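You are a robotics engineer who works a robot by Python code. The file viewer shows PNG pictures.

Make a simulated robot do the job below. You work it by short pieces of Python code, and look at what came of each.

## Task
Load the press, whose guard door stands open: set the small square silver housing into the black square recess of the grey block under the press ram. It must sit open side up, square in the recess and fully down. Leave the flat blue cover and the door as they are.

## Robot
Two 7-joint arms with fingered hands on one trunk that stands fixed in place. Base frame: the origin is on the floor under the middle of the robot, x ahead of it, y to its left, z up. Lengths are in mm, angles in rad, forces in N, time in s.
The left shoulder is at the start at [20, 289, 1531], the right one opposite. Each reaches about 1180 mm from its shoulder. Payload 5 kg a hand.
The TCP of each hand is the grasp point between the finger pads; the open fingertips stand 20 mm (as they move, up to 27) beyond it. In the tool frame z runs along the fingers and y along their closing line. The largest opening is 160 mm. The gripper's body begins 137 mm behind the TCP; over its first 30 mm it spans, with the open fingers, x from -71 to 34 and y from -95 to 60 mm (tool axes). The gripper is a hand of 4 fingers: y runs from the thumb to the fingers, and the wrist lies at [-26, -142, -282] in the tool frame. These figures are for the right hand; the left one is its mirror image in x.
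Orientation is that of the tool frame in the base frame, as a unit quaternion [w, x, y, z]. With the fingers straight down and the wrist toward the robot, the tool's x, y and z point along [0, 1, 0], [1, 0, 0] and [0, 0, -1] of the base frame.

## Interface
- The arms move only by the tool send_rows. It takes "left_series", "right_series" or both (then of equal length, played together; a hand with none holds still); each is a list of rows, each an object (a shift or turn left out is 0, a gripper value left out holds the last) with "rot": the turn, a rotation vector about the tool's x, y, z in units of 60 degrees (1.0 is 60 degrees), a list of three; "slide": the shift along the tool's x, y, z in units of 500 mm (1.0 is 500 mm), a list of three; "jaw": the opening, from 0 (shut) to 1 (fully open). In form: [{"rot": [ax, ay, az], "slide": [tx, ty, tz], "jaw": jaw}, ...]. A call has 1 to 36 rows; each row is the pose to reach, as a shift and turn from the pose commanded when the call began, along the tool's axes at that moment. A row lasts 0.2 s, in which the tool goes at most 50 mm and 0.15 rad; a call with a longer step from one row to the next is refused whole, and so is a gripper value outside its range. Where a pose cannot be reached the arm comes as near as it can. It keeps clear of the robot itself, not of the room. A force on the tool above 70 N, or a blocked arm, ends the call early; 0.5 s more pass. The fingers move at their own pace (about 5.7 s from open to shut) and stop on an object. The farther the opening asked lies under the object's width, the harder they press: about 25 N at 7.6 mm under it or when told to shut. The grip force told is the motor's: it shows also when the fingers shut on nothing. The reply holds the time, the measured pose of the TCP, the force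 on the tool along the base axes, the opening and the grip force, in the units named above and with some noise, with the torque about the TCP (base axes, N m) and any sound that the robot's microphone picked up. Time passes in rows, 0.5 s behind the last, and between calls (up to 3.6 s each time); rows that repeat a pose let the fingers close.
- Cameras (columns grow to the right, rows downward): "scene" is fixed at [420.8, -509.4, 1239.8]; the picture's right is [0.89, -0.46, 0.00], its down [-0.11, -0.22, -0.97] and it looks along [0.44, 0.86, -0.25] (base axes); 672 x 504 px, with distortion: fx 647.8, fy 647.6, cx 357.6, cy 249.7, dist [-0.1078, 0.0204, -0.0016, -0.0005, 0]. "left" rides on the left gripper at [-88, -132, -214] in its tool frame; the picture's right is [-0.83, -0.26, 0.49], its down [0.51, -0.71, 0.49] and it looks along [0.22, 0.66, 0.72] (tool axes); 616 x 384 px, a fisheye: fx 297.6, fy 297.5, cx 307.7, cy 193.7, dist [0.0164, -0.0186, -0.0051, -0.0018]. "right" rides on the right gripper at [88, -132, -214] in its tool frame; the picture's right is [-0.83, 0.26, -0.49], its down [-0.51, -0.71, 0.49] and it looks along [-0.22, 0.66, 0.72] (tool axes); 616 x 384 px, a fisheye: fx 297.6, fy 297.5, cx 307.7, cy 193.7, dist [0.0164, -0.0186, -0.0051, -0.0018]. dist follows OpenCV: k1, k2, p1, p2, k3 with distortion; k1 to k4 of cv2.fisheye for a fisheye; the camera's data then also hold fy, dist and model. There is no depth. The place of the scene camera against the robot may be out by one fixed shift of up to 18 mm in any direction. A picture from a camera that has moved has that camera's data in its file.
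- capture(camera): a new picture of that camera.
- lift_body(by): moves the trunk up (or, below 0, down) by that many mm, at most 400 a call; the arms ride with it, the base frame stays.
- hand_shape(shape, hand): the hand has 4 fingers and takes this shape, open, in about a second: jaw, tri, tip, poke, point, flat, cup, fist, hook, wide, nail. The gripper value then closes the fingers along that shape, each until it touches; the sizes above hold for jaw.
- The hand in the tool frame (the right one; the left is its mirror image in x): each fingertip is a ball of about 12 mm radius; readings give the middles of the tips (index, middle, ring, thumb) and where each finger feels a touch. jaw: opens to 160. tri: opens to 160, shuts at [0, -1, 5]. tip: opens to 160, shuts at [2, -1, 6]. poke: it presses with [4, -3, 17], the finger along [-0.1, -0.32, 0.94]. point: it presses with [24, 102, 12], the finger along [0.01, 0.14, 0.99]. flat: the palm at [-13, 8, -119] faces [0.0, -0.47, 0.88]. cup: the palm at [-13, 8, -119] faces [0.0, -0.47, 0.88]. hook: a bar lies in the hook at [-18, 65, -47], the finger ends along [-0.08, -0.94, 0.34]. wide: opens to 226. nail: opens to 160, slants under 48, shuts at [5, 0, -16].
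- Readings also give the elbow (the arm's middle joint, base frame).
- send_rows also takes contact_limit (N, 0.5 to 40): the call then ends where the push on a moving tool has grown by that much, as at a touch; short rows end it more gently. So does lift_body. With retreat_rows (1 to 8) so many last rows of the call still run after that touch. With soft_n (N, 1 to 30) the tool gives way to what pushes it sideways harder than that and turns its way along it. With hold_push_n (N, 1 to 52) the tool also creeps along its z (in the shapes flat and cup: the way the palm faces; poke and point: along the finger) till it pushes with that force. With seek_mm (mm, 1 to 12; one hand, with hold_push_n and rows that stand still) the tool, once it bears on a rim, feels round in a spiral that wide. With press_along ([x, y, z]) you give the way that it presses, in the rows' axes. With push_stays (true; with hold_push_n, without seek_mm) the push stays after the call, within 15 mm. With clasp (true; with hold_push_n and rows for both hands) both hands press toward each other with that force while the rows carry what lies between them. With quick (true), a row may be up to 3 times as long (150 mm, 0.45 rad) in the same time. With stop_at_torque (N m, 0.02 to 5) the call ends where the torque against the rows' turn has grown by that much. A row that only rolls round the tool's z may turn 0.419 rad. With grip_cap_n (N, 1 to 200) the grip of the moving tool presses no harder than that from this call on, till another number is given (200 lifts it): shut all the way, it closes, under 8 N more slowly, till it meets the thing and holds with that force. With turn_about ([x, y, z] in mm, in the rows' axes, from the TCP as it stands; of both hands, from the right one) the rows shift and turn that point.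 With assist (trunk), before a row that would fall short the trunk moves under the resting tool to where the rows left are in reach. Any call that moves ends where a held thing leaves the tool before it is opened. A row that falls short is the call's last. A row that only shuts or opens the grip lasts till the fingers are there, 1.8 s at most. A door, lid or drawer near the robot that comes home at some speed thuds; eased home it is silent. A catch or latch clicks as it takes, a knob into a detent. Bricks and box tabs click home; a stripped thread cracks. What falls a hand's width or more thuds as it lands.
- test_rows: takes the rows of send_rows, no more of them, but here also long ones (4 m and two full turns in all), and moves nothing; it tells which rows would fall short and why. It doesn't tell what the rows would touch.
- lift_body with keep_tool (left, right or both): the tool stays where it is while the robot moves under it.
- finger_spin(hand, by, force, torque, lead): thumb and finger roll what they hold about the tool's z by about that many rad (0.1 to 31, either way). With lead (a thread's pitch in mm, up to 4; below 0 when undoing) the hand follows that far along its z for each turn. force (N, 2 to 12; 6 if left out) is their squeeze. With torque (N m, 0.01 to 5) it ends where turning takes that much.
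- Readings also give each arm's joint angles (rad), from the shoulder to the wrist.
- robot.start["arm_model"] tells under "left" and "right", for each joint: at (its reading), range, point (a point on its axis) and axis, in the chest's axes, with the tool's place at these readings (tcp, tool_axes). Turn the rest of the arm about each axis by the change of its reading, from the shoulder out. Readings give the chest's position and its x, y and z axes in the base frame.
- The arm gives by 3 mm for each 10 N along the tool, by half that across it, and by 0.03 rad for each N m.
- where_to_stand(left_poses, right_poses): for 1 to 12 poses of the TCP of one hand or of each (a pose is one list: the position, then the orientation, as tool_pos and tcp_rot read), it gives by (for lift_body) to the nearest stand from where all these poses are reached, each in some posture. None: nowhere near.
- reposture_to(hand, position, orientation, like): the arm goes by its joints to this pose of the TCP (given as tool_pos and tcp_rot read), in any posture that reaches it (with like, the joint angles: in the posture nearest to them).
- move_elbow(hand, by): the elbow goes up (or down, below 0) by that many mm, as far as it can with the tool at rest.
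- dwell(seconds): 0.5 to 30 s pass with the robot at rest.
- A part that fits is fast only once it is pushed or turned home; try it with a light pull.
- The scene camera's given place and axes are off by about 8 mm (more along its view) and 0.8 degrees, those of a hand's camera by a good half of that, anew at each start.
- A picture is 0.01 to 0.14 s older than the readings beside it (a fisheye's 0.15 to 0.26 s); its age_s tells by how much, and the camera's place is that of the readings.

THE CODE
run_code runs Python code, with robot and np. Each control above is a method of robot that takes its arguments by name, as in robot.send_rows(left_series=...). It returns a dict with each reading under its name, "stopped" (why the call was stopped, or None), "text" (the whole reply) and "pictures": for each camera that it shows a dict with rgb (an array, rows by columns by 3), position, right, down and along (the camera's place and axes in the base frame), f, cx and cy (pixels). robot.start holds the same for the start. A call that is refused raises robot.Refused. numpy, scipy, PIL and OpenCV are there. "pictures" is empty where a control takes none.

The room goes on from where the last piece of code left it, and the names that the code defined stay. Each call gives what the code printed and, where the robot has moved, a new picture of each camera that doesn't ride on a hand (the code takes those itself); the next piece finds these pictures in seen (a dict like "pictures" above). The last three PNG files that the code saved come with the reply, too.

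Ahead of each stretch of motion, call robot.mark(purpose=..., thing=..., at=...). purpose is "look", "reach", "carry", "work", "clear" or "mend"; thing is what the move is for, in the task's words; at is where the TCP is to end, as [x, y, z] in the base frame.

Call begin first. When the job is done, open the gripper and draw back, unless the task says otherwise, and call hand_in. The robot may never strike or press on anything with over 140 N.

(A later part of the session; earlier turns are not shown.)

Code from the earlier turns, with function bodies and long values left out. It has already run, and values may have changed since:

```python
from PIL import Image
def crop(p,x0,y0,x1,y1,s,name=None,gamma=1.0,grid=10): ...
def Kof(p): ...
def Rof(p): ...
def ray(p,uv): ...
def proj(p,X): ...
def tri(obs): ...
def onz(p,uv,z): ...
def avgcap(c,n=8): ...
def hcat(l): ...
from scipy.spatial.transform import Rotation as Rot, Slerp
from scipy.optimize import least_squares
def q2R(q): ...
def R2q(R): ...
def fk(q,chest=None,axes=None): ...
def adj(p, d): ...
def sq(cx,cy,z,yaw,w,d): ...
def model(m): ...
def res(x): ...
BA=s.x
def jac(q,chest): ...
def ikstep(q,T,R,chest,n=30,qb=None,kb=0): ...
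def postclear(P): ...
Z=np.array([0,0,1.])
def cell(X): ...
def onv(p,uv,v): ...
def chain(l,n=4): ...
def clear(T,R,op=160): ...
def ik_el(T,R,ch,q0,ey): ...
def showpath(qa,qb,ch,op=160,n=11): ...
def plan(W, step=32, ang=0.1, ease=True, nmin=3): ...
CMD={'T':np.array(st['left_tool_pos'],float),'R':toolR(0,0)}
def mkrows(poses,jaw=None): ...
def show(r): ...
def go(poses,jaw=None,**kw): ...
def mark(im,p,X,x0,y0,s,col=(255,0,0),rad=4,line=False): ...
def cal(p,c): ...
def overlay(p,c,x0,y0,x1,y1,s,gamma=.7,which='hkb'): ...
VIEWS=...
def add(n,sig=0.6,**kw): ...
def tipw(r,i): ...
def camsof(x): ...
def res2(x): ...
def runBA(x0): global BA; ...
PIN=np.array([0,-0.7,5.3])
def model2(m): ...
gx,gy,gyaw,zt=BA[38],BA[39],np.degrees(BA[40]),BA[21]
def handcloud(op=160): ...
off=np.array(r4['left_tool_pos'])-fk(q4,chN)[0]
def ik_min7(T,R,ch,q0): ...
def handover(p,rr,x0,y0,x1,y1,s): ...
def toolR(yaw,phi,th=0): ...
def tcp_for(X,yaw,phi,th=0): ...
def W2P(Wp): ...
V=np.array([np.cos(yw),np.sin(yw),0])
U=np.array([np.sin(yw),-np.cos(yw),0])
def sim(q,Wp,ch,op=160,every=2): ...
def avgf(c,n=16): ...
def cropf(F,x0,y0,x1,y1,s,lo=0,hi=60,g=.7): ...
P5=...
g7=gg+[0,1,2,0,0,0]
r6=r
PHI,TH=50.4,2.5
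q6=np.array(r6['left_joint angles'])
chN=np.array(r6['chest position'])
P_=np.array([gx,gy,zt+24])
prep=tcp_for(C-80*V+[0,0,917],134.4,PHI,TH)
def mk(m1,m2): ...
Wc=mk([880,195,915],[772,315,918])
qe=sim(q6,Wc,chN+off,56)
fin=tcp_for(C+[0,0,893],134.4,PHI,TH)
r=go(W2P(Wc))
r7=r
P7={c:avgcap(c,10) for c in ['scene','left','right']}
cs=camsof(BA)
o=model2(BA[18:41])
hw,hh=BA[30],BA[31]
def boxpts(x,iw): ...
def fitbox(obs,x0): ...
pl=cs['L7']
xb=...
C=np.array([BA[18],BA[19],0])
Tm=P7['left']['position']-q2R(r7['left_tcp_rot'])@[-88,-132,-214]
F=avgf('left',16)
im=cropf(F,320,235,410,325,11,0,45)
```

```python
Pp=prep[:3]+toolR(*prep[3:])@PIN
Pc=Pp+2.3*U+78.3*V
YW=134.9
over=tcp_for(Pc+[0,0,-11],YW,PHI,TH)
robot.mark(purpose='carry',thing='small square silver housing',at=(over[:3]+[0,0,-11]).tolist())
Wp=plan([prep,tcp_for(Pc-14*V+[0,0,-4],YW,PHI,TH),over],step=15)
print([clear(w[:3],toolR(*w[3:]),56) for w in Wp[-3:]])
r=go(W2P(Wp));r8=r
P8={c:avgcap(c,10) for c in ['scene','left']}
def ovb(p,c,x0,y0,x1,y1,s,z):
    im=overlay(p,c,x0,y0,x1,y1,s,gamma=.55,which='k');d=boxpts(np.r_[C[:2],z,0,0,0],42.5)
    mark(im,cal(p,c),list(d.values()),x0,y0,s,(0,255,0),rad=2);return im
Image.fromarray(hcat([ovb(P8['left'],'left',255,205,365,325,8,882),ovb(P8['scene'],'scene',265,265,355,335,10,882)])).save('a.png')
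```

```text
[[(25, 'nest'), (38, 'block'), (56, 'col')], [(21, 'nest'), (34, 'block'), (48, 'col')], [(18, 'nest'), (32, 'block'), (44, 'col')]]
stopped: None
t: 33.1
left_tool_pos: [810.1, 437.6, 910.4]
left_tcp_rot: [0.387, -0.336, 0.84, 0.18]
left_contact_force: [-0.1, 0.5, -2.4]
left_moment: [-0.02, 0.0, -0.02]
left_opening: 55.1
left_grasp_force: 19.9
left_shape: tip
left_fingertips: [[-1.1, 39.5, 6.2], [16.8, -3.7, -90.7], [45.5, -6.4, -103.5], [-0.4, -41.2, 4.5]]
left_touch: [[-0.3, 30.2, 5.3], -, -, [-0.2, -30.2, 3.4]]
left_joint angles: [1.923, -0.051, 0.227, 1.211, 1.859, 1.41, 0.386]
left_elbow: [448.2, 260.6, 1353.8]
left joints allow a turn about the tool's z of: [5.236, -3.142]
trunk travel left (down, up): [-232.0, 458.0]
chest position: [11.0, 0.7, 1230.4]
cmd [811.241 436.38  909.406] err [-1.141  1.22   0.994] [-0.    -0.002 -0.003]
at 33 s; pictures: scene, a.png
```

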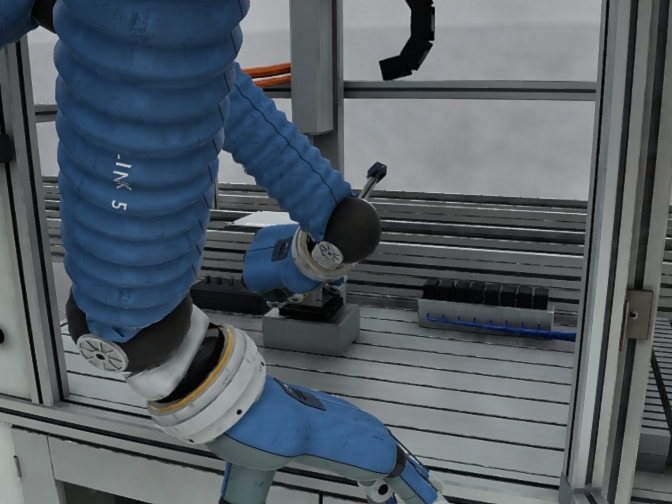

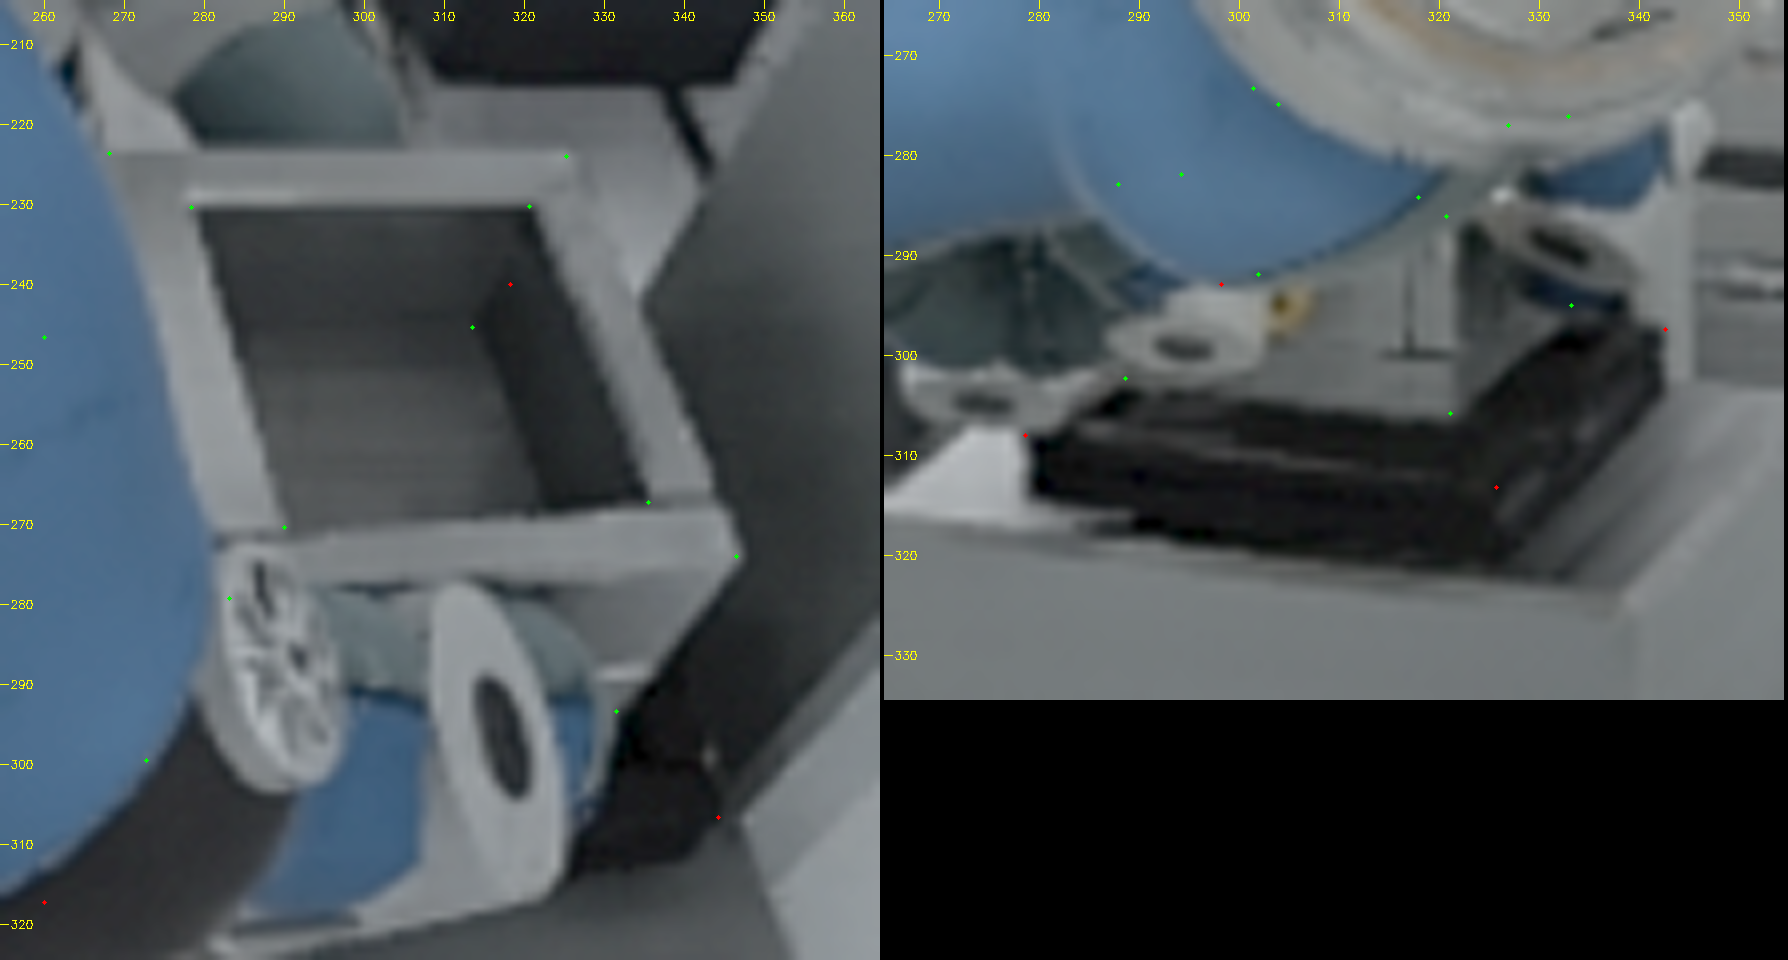

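```python
dzs=np.r_[2.5,5,7,np.arange(8.2,21,1.2)]
Wp=np.array([over+np.r_[-0.4*V*min(1,d/5)-d*Z,0,0,0] for d in dzs])
robot.mark(purpose='carry',thing='small square silver housing',at=(over[:3]+[0,0,-12]).tolist())
r=go(W2P(Wp),contact_limit=5);r9=r
P9={c:avgcap(c,10) for c in ['scene','left']}
print(P9['left']['position']-P8['left']['position'])
Image.fromarray(hcat([ovb(P9['left'],'left',255,205,365,325,8,871),ovb(P9['scene'],'scene',265,265,355,335,10,871)])).save('a.png')
```

```text
stopped: stopped in row 11 (left hand): the force on the tool changed by as much as was asked; the commanded pose now lies on the row's line, as far along as the tool got
t: 35.7
left_tool_pos: [810.5, 436.6, 899.1]
left_tcp_rot: [0.387, -0.335, 0.84, 0.18]
left_contact_force: [-0.1, 0.8, 1.0]
left_moment: [0.04, 0.08, -0.01]
left_opening: 55.1
left_grasp_force: 20.3
left_shape: tip
left_fingertips: [[-1.1, 39.5, 6.2], [15.4, -4.0, -91.4], [45.2, -6.4, -104.4], [-1.4, -40.9, 4.0]]
left_touch: [[-1.1, 29.9, 5.8], -, -, [-0.3, -29.4, 3.6]]
left_joint angles: [1.902, -0.052, 0.227, 1.199, 1.854, 1.408, 0.391]
left_elbow: [453.3, 258.9, 1347.5]
left joints allow a turn about the tool's z of: [5.236, -3.142]
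trunk travel left (down, up): [-233.0, 457.0]
chest position: [10.6, 0.5, 1230.4]
stopped in row 11 (left hand): the force on the tool changed by as much as was asked; the commanded pose now lies on the row's line, as far along as the tool got
cmd [810.5 436.6 899.1] err [0. 0. 0.] [0. 0. 0.]
[ -0.2  -1.3 -11.9]
at 36 s; pictures: scene, a.png
```

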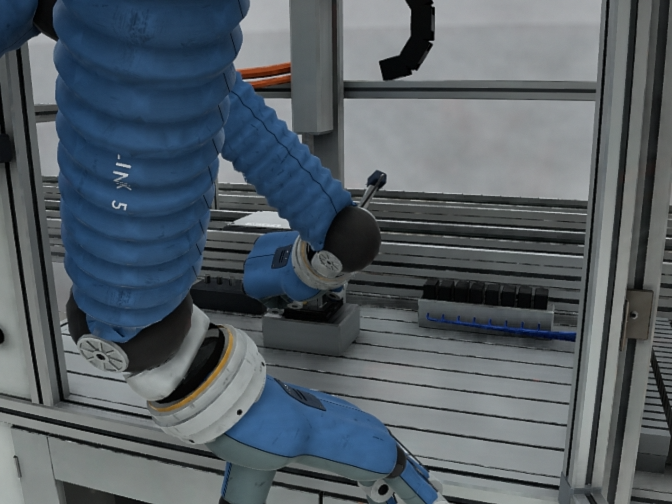

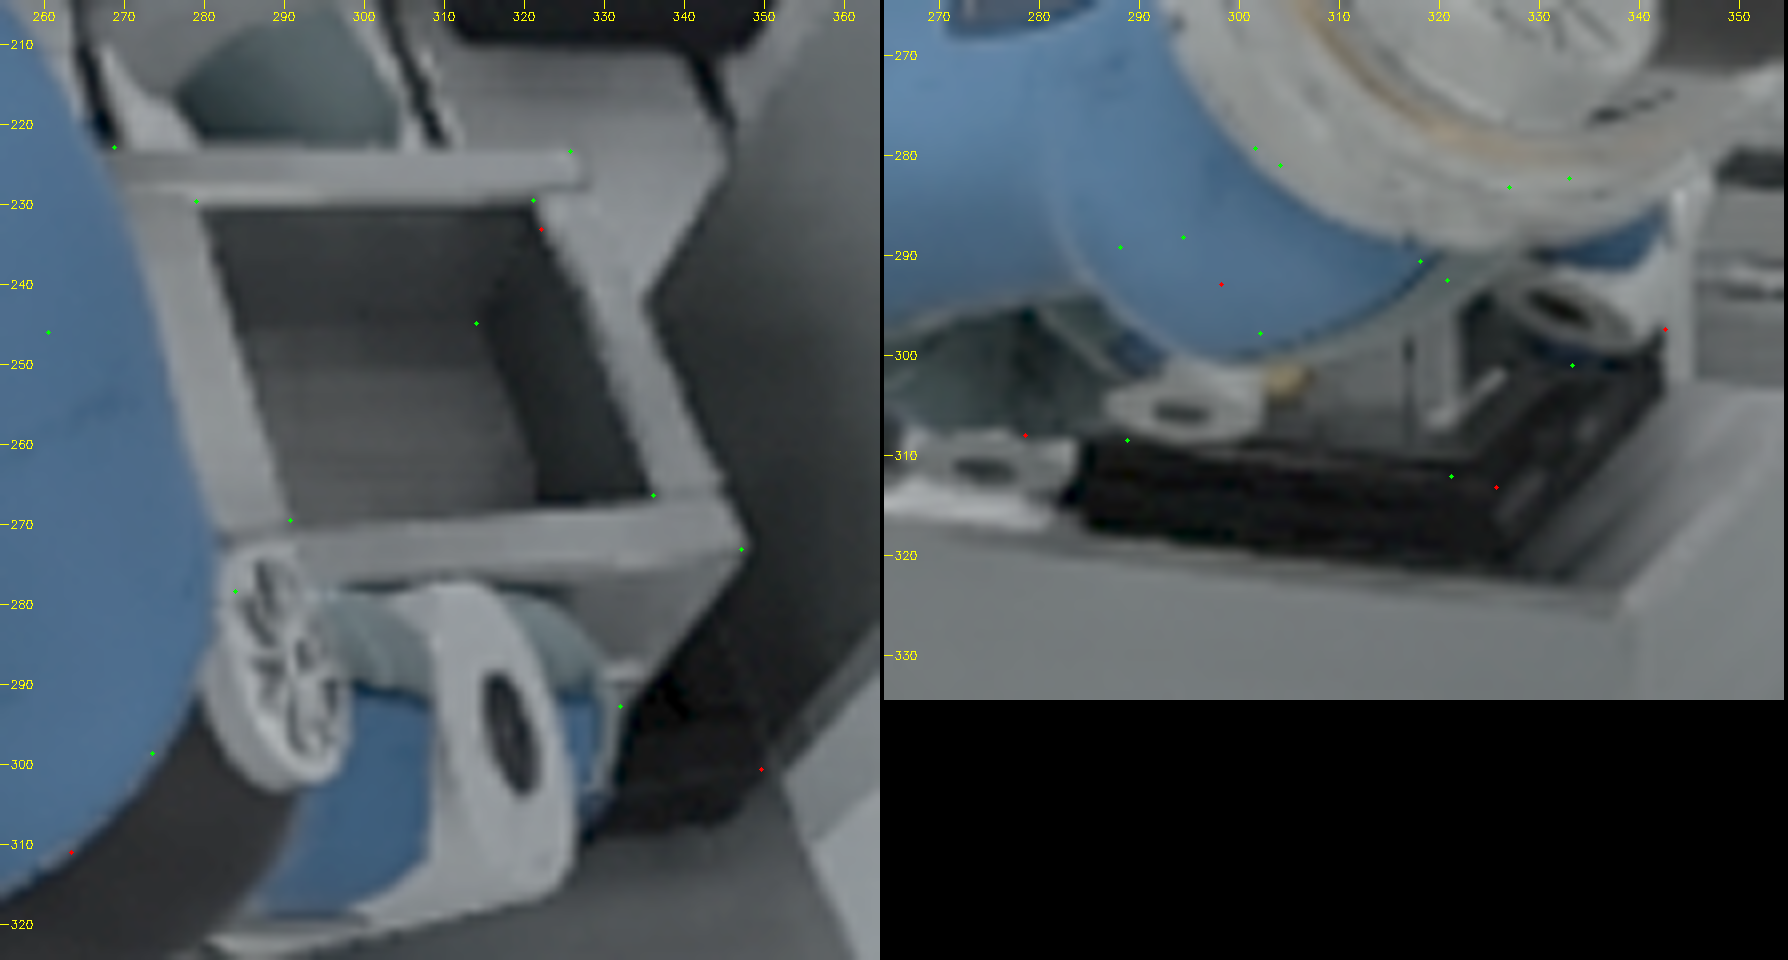

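```python
cur=np.r_[CMD['T'],YW,PHI,TH];CMD['R']=toolR(YW,PHI,TH)
end=cur+np.r_[-190*V-10*U+70*Z,0,0,0]
Wr=plan([cur,cur+np.r_[-55*V+22*Z,0,0,0],end],step=22)
Wp=np.vstack([[cur]*6,Wr]);jaw=np.r_[np.linspace(.35,.52,6),[.55,.58],[.6]*(len(Wr)-2)]
sim(np.array(r9['left_joint angles']),Wr,np.array(r9['chest position'])+off,90)
t=robot.test_rows(left_series=mkrows(W2P(Wp),jaw))['text'];print(t)
if t.startswith('every'):
    robot.mark(purpose='clear',thing='small square silver housing',at=end[:3].tolist())
    r=go(W2P(Wp),jaw=jaw);r10=r
    P10={c:avgcap(c,10) for c in ['scene','left','right']}
    Image.fromarray(hcat([ovb(P10['left'],'left',335,215,455,345,7,870.5),ovb(P10['scene'],'scene',265,265,355,335,10,870.5)])).save('a.png')
    crop(P10['right'],0,0,616,384,2,'b.png',grid=50)
```

```text
0 [806. 432. 902. 135.  50.   2.] [ 1.91 -0.06  0.23  1.21  1.86  1.42  0.39] el [ 460.  257. 1339.] post 118 [(15, 'nest'), (23, 'block')] 
2 [784. 409. 915. 135.  50.   2.] [ 1.96 -0.08  0.25  1.29  1.88  1.43  0.44] el [ 453.  247. 1362.] post 127 [(26, 'nest'), (36, 'block')] 
4 [756. 384. 929. 135.  50.   2.] [ 2.02 -0.1   0.28  1.39  1.91  1.45  0.49] el [ 442.  235. 1386.] post 138 [(51, 'nest'), (55, 'block')] 
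6 [728. 359. 943. 135.  50.   2.] [ 2.08 -0.13  0.32  1.48  1.94  1.47  0.54] el [ 431.  223. 1408.] post 149 [(86, 'nest'), (87, 'block')] 
8 [700. 334. 956. 135.  50.   2.] [ 2.13 -0.15  0.36  1.56  1.97  1.48  0.59] el [ 419.  211. 1428.] post 161 [(123, 'block'), (124, 'nest')] 
10 [674. 314. 967. 135.  50.   2.] [ 2.17 -0.17  0.39  1.62  2.    1.5   0.63] el [ 408.  201. 1443.] post 172 [(141, 'table'), (155, 'block')] 
11 [669. 309. 969. 135.  50.   2.] [ 2.18 -0.18  0.4   1.63  2.01  1.5   0.64] el [ 406.  199. 1446.] post 174 [(143, 'table'), (161, 'block')] 
every row is in reach
left fingertips at the last pose, as now bent (base frame): [[644.0, 340.0, 968.0], [615.0, 247.0, 1015.0], [596.0, 226.0, 1000.0], [700.0, 282.0, 965.0]]
stopped: None
t: 41.7
left_tool_pos: [668.1, 308.4, 970.2]
left_tcp_rot: [0.386, -0.335, 0.84, 0.181]
left_contact_force: [-0.3, -0.3, 0.5]
left_moment: [0.01, 0.01, 0.02]
left_opening: 95.3
left_grasp_force: 0.0
left_shape: tip
left_fingertips: [[0.0, 59.6, 5.5], [16.2, -6.5, -73.0], [44.9, -10.5, -86.8], [-0.2, -62.4, 5.3]]
left_joint angles: [2.175, -0.178, 0.4, 1.635, 2.004, 1.496, 0.653]
left_elbow: [398.9, 195.6, 1450.6]
left joints allow a turn about the tool's z of: [0.873, -2.967]
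trunk travel left (down, up): [-233.0, 457.0]
chest position: [9.3, -0.3, 1230.6]
cmd [669.028 309.377 969.1  ] err [-0.928 -0.977  1.1  ] [ 0.002  0.001 -0.003]
at 42 s; pictures: scene, a.png, b.png
```

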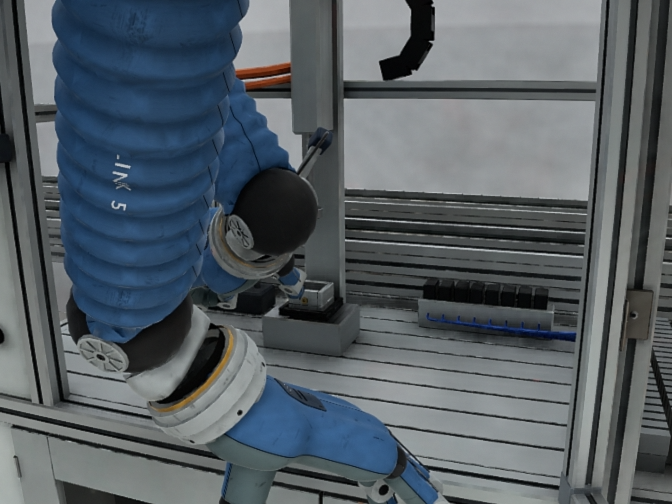

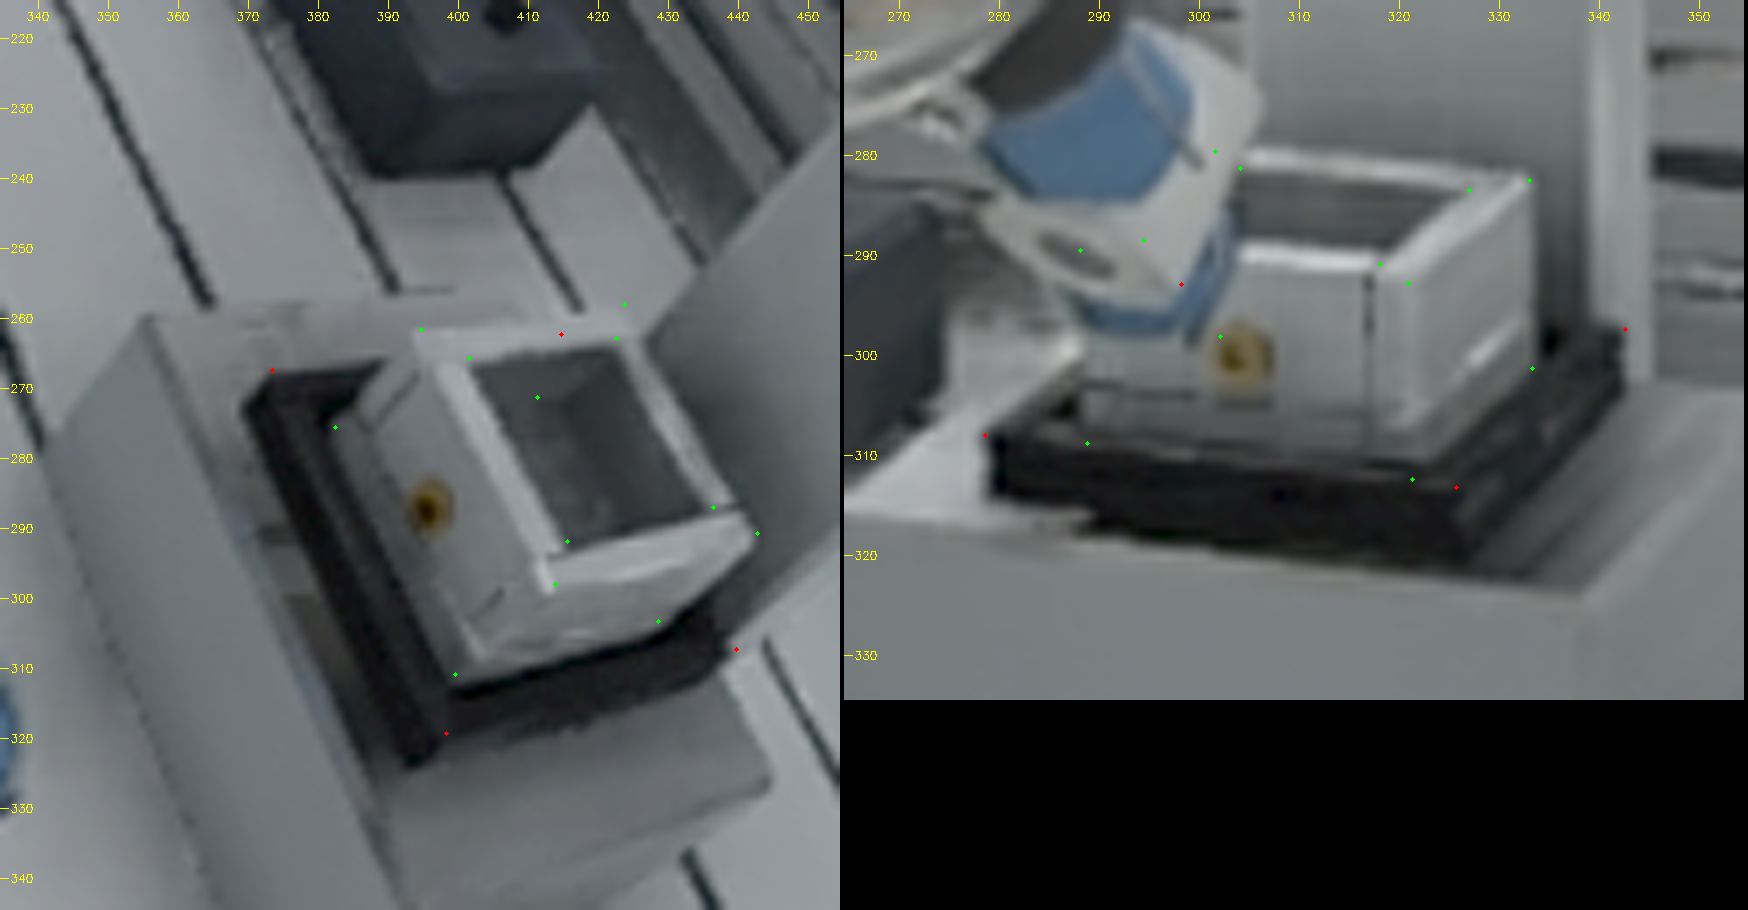

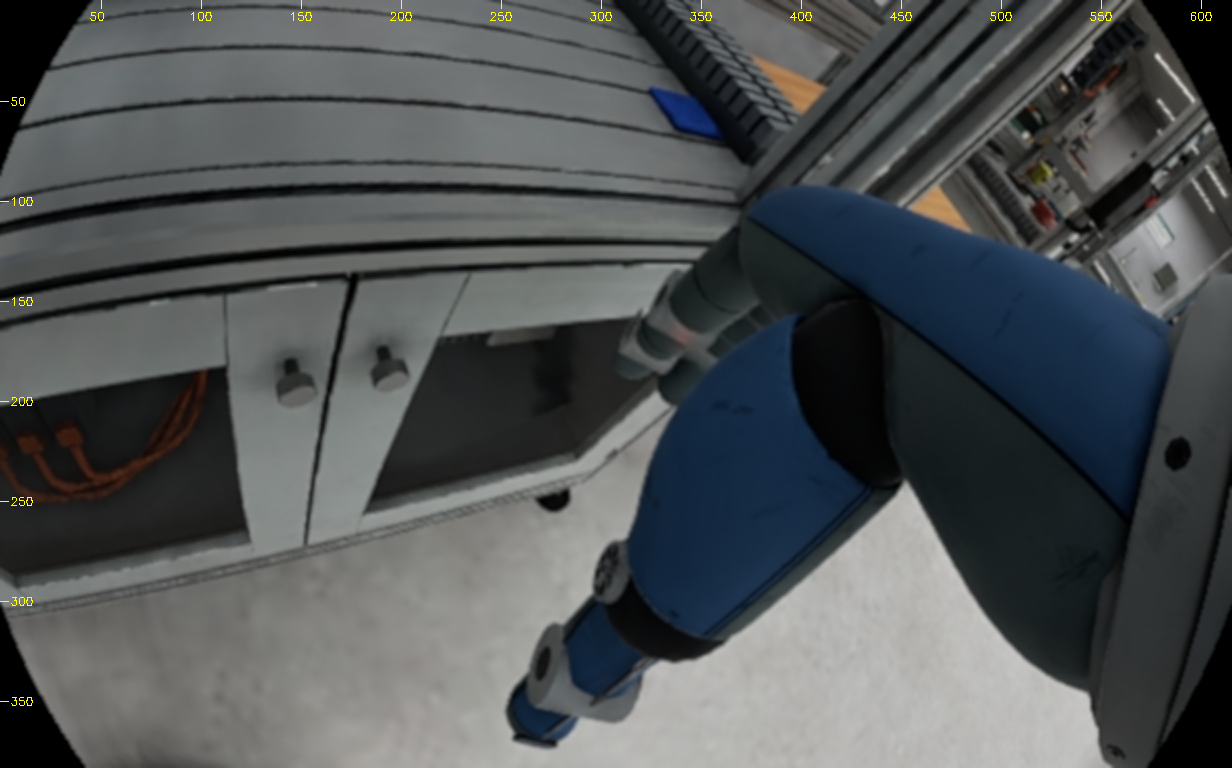

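```python
VIEWS['L10']=('left',P10['left'])
add('L10',kFL=(373,267.7),kFR=(398,320),kBR=(439,307.3),bFL=(355.5,259.5),bBR=(445,326.5),bBL=(407,256.8))
runBA(BA);cs=camsof(BA);o=model2(BA[18:41]);C=np.array([BA[18],BA[19],0]);pl=cs['L10'];ps=cs['S']
xf=fitbox([(pl,k,uv,.6) for k,uv in dict(FL=(393.7,261.3),FR=(413.3,299),BR=(442.8,291.3),FLi=(401.5,266.5),BLi=(422.3,263.7),BRi=(436,287.7),FRi=(415.5,293),FL0=(382,276)).items()]+[(ps,k,uv,.6) for k,uv in dict(FR=(321.3,291.7),BR=(333.3,282),BRi=(327,283),FRi=(318,290)).items()],[814,441,871])
print('bottom centre in cell',cell(xf[:3]),'tilt/turn deg',np.degrees(xf[3:6]),'rim top',o['kFL'][2])
Fs,Fl=avgf('scene',12),avgf('left',12)
Image.fromarray(hcat([cropf(Fl,362,252,452,330,10,0,80),cropf(Fs,272,274,350,326,12,0,80)])).save('a.png')
```

```text
75.30194036727983 342
[[ -5.905   4.906 -20.696  -0.002   0.001   0.004]
 [  3.599   1.63    2.459  -0.008   0.005   0.002]
 [  4.01    2.69    2.228  -0.003   0.007   0.002]]
cx 814.040±0.529; cy 441.204±0.658; yaw 0.784±0.003; zt 807.865±1.150; bw 136.840±0.518; bd 104.966±0.636; bh 53.036±0.654; kw 83.760±0.411; kh 13.979±0.436; hx 1039.382±0.773; hy 147.825±0.554; hyaw 0.417±0.007; hw 58.484±0.324; hh 34.256±0.468; rz 1029.810±1.126; ccx 995.014±0.854; ccy -29.320±0.727; cyaw 0.750±0.006; cw 58.676±0.409; ch 4.912±1.042
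[('S', [-0.4, -1.2]), ('S', [-0.9, -0.7]), ('S', [0.4, 0.9]), ('S', [-0.6, 0.8]), ('S', [0.3, 0.0]), ('S', [0.9, -1.2]), ('S', [1.0, 2.4]), ('L2', [0.2, 1.2]), ('S', [-0.3, -0.7]), ('S', [0.1, 0.2]), ('L3', [-0.5, 0.1])]
res [ 1.   1.3  0.4 -0.1 -0.6  0.6 -0.2 -0.1  0.  -0.3  0.   0.  -0.5 -0.8 -0.2  0.1 -0.5  0.4 -0.3 -0.4 -0.1 -0.5  0.2 -0.1  0.1  0.3]
sd [0.698 1.193 0.921 0.012 0.011 0.011 0.675]
bottom centre in cell [  0.66   -1.886 872.58 ] tilt/turn deg [0.15 0.3  0.07] rim top 874.8793626648743
at 42 s; pictures: a.png
```

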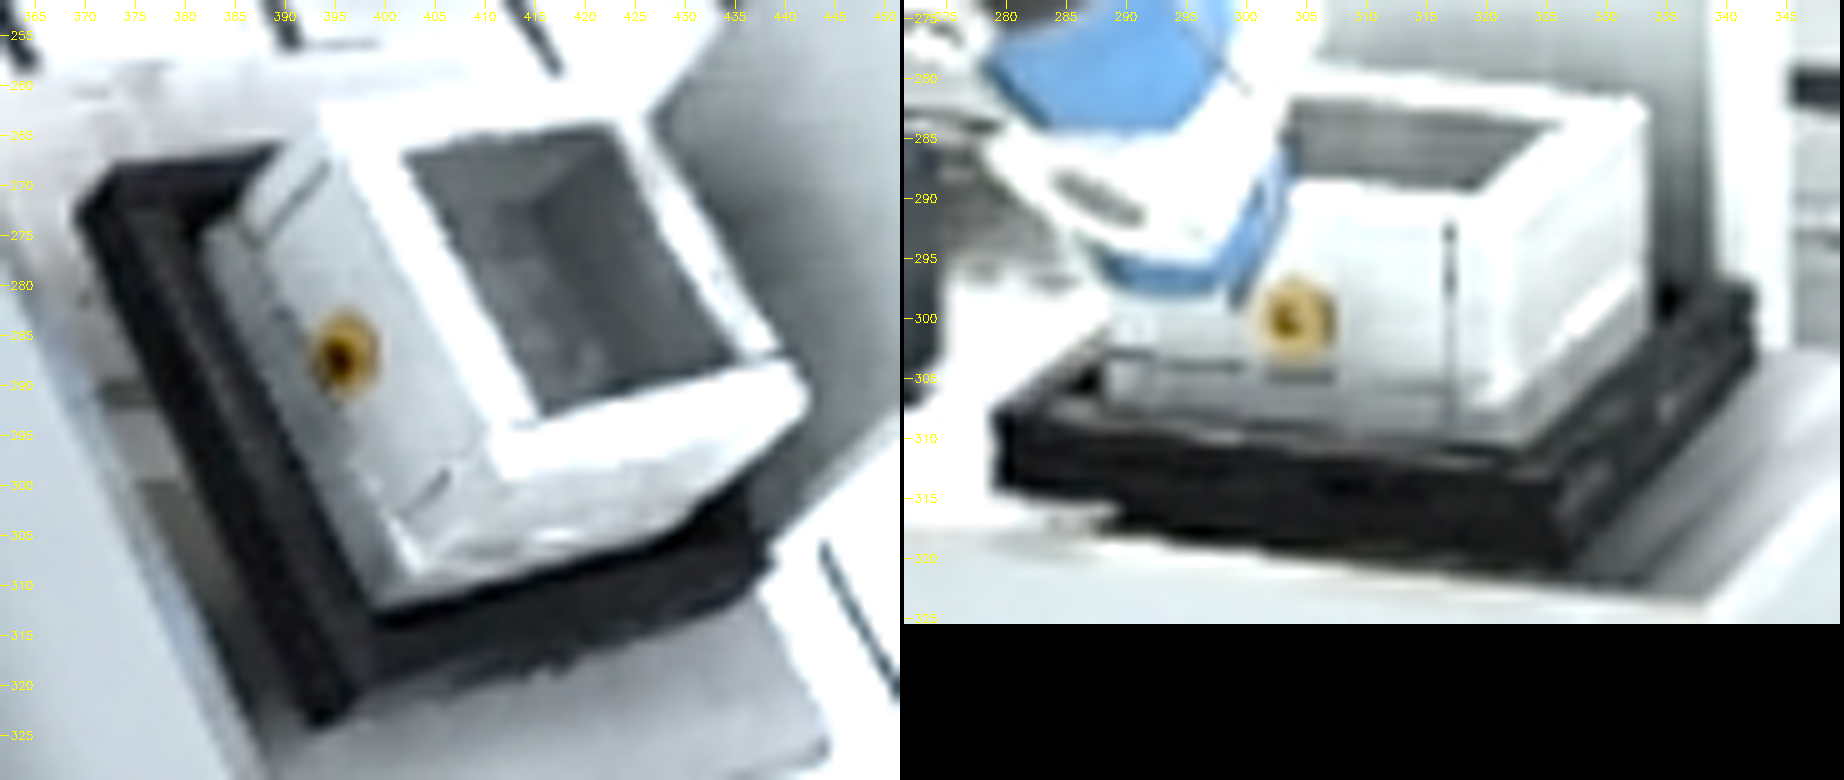

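Request:
hand_in()

```text
Handed in.
```

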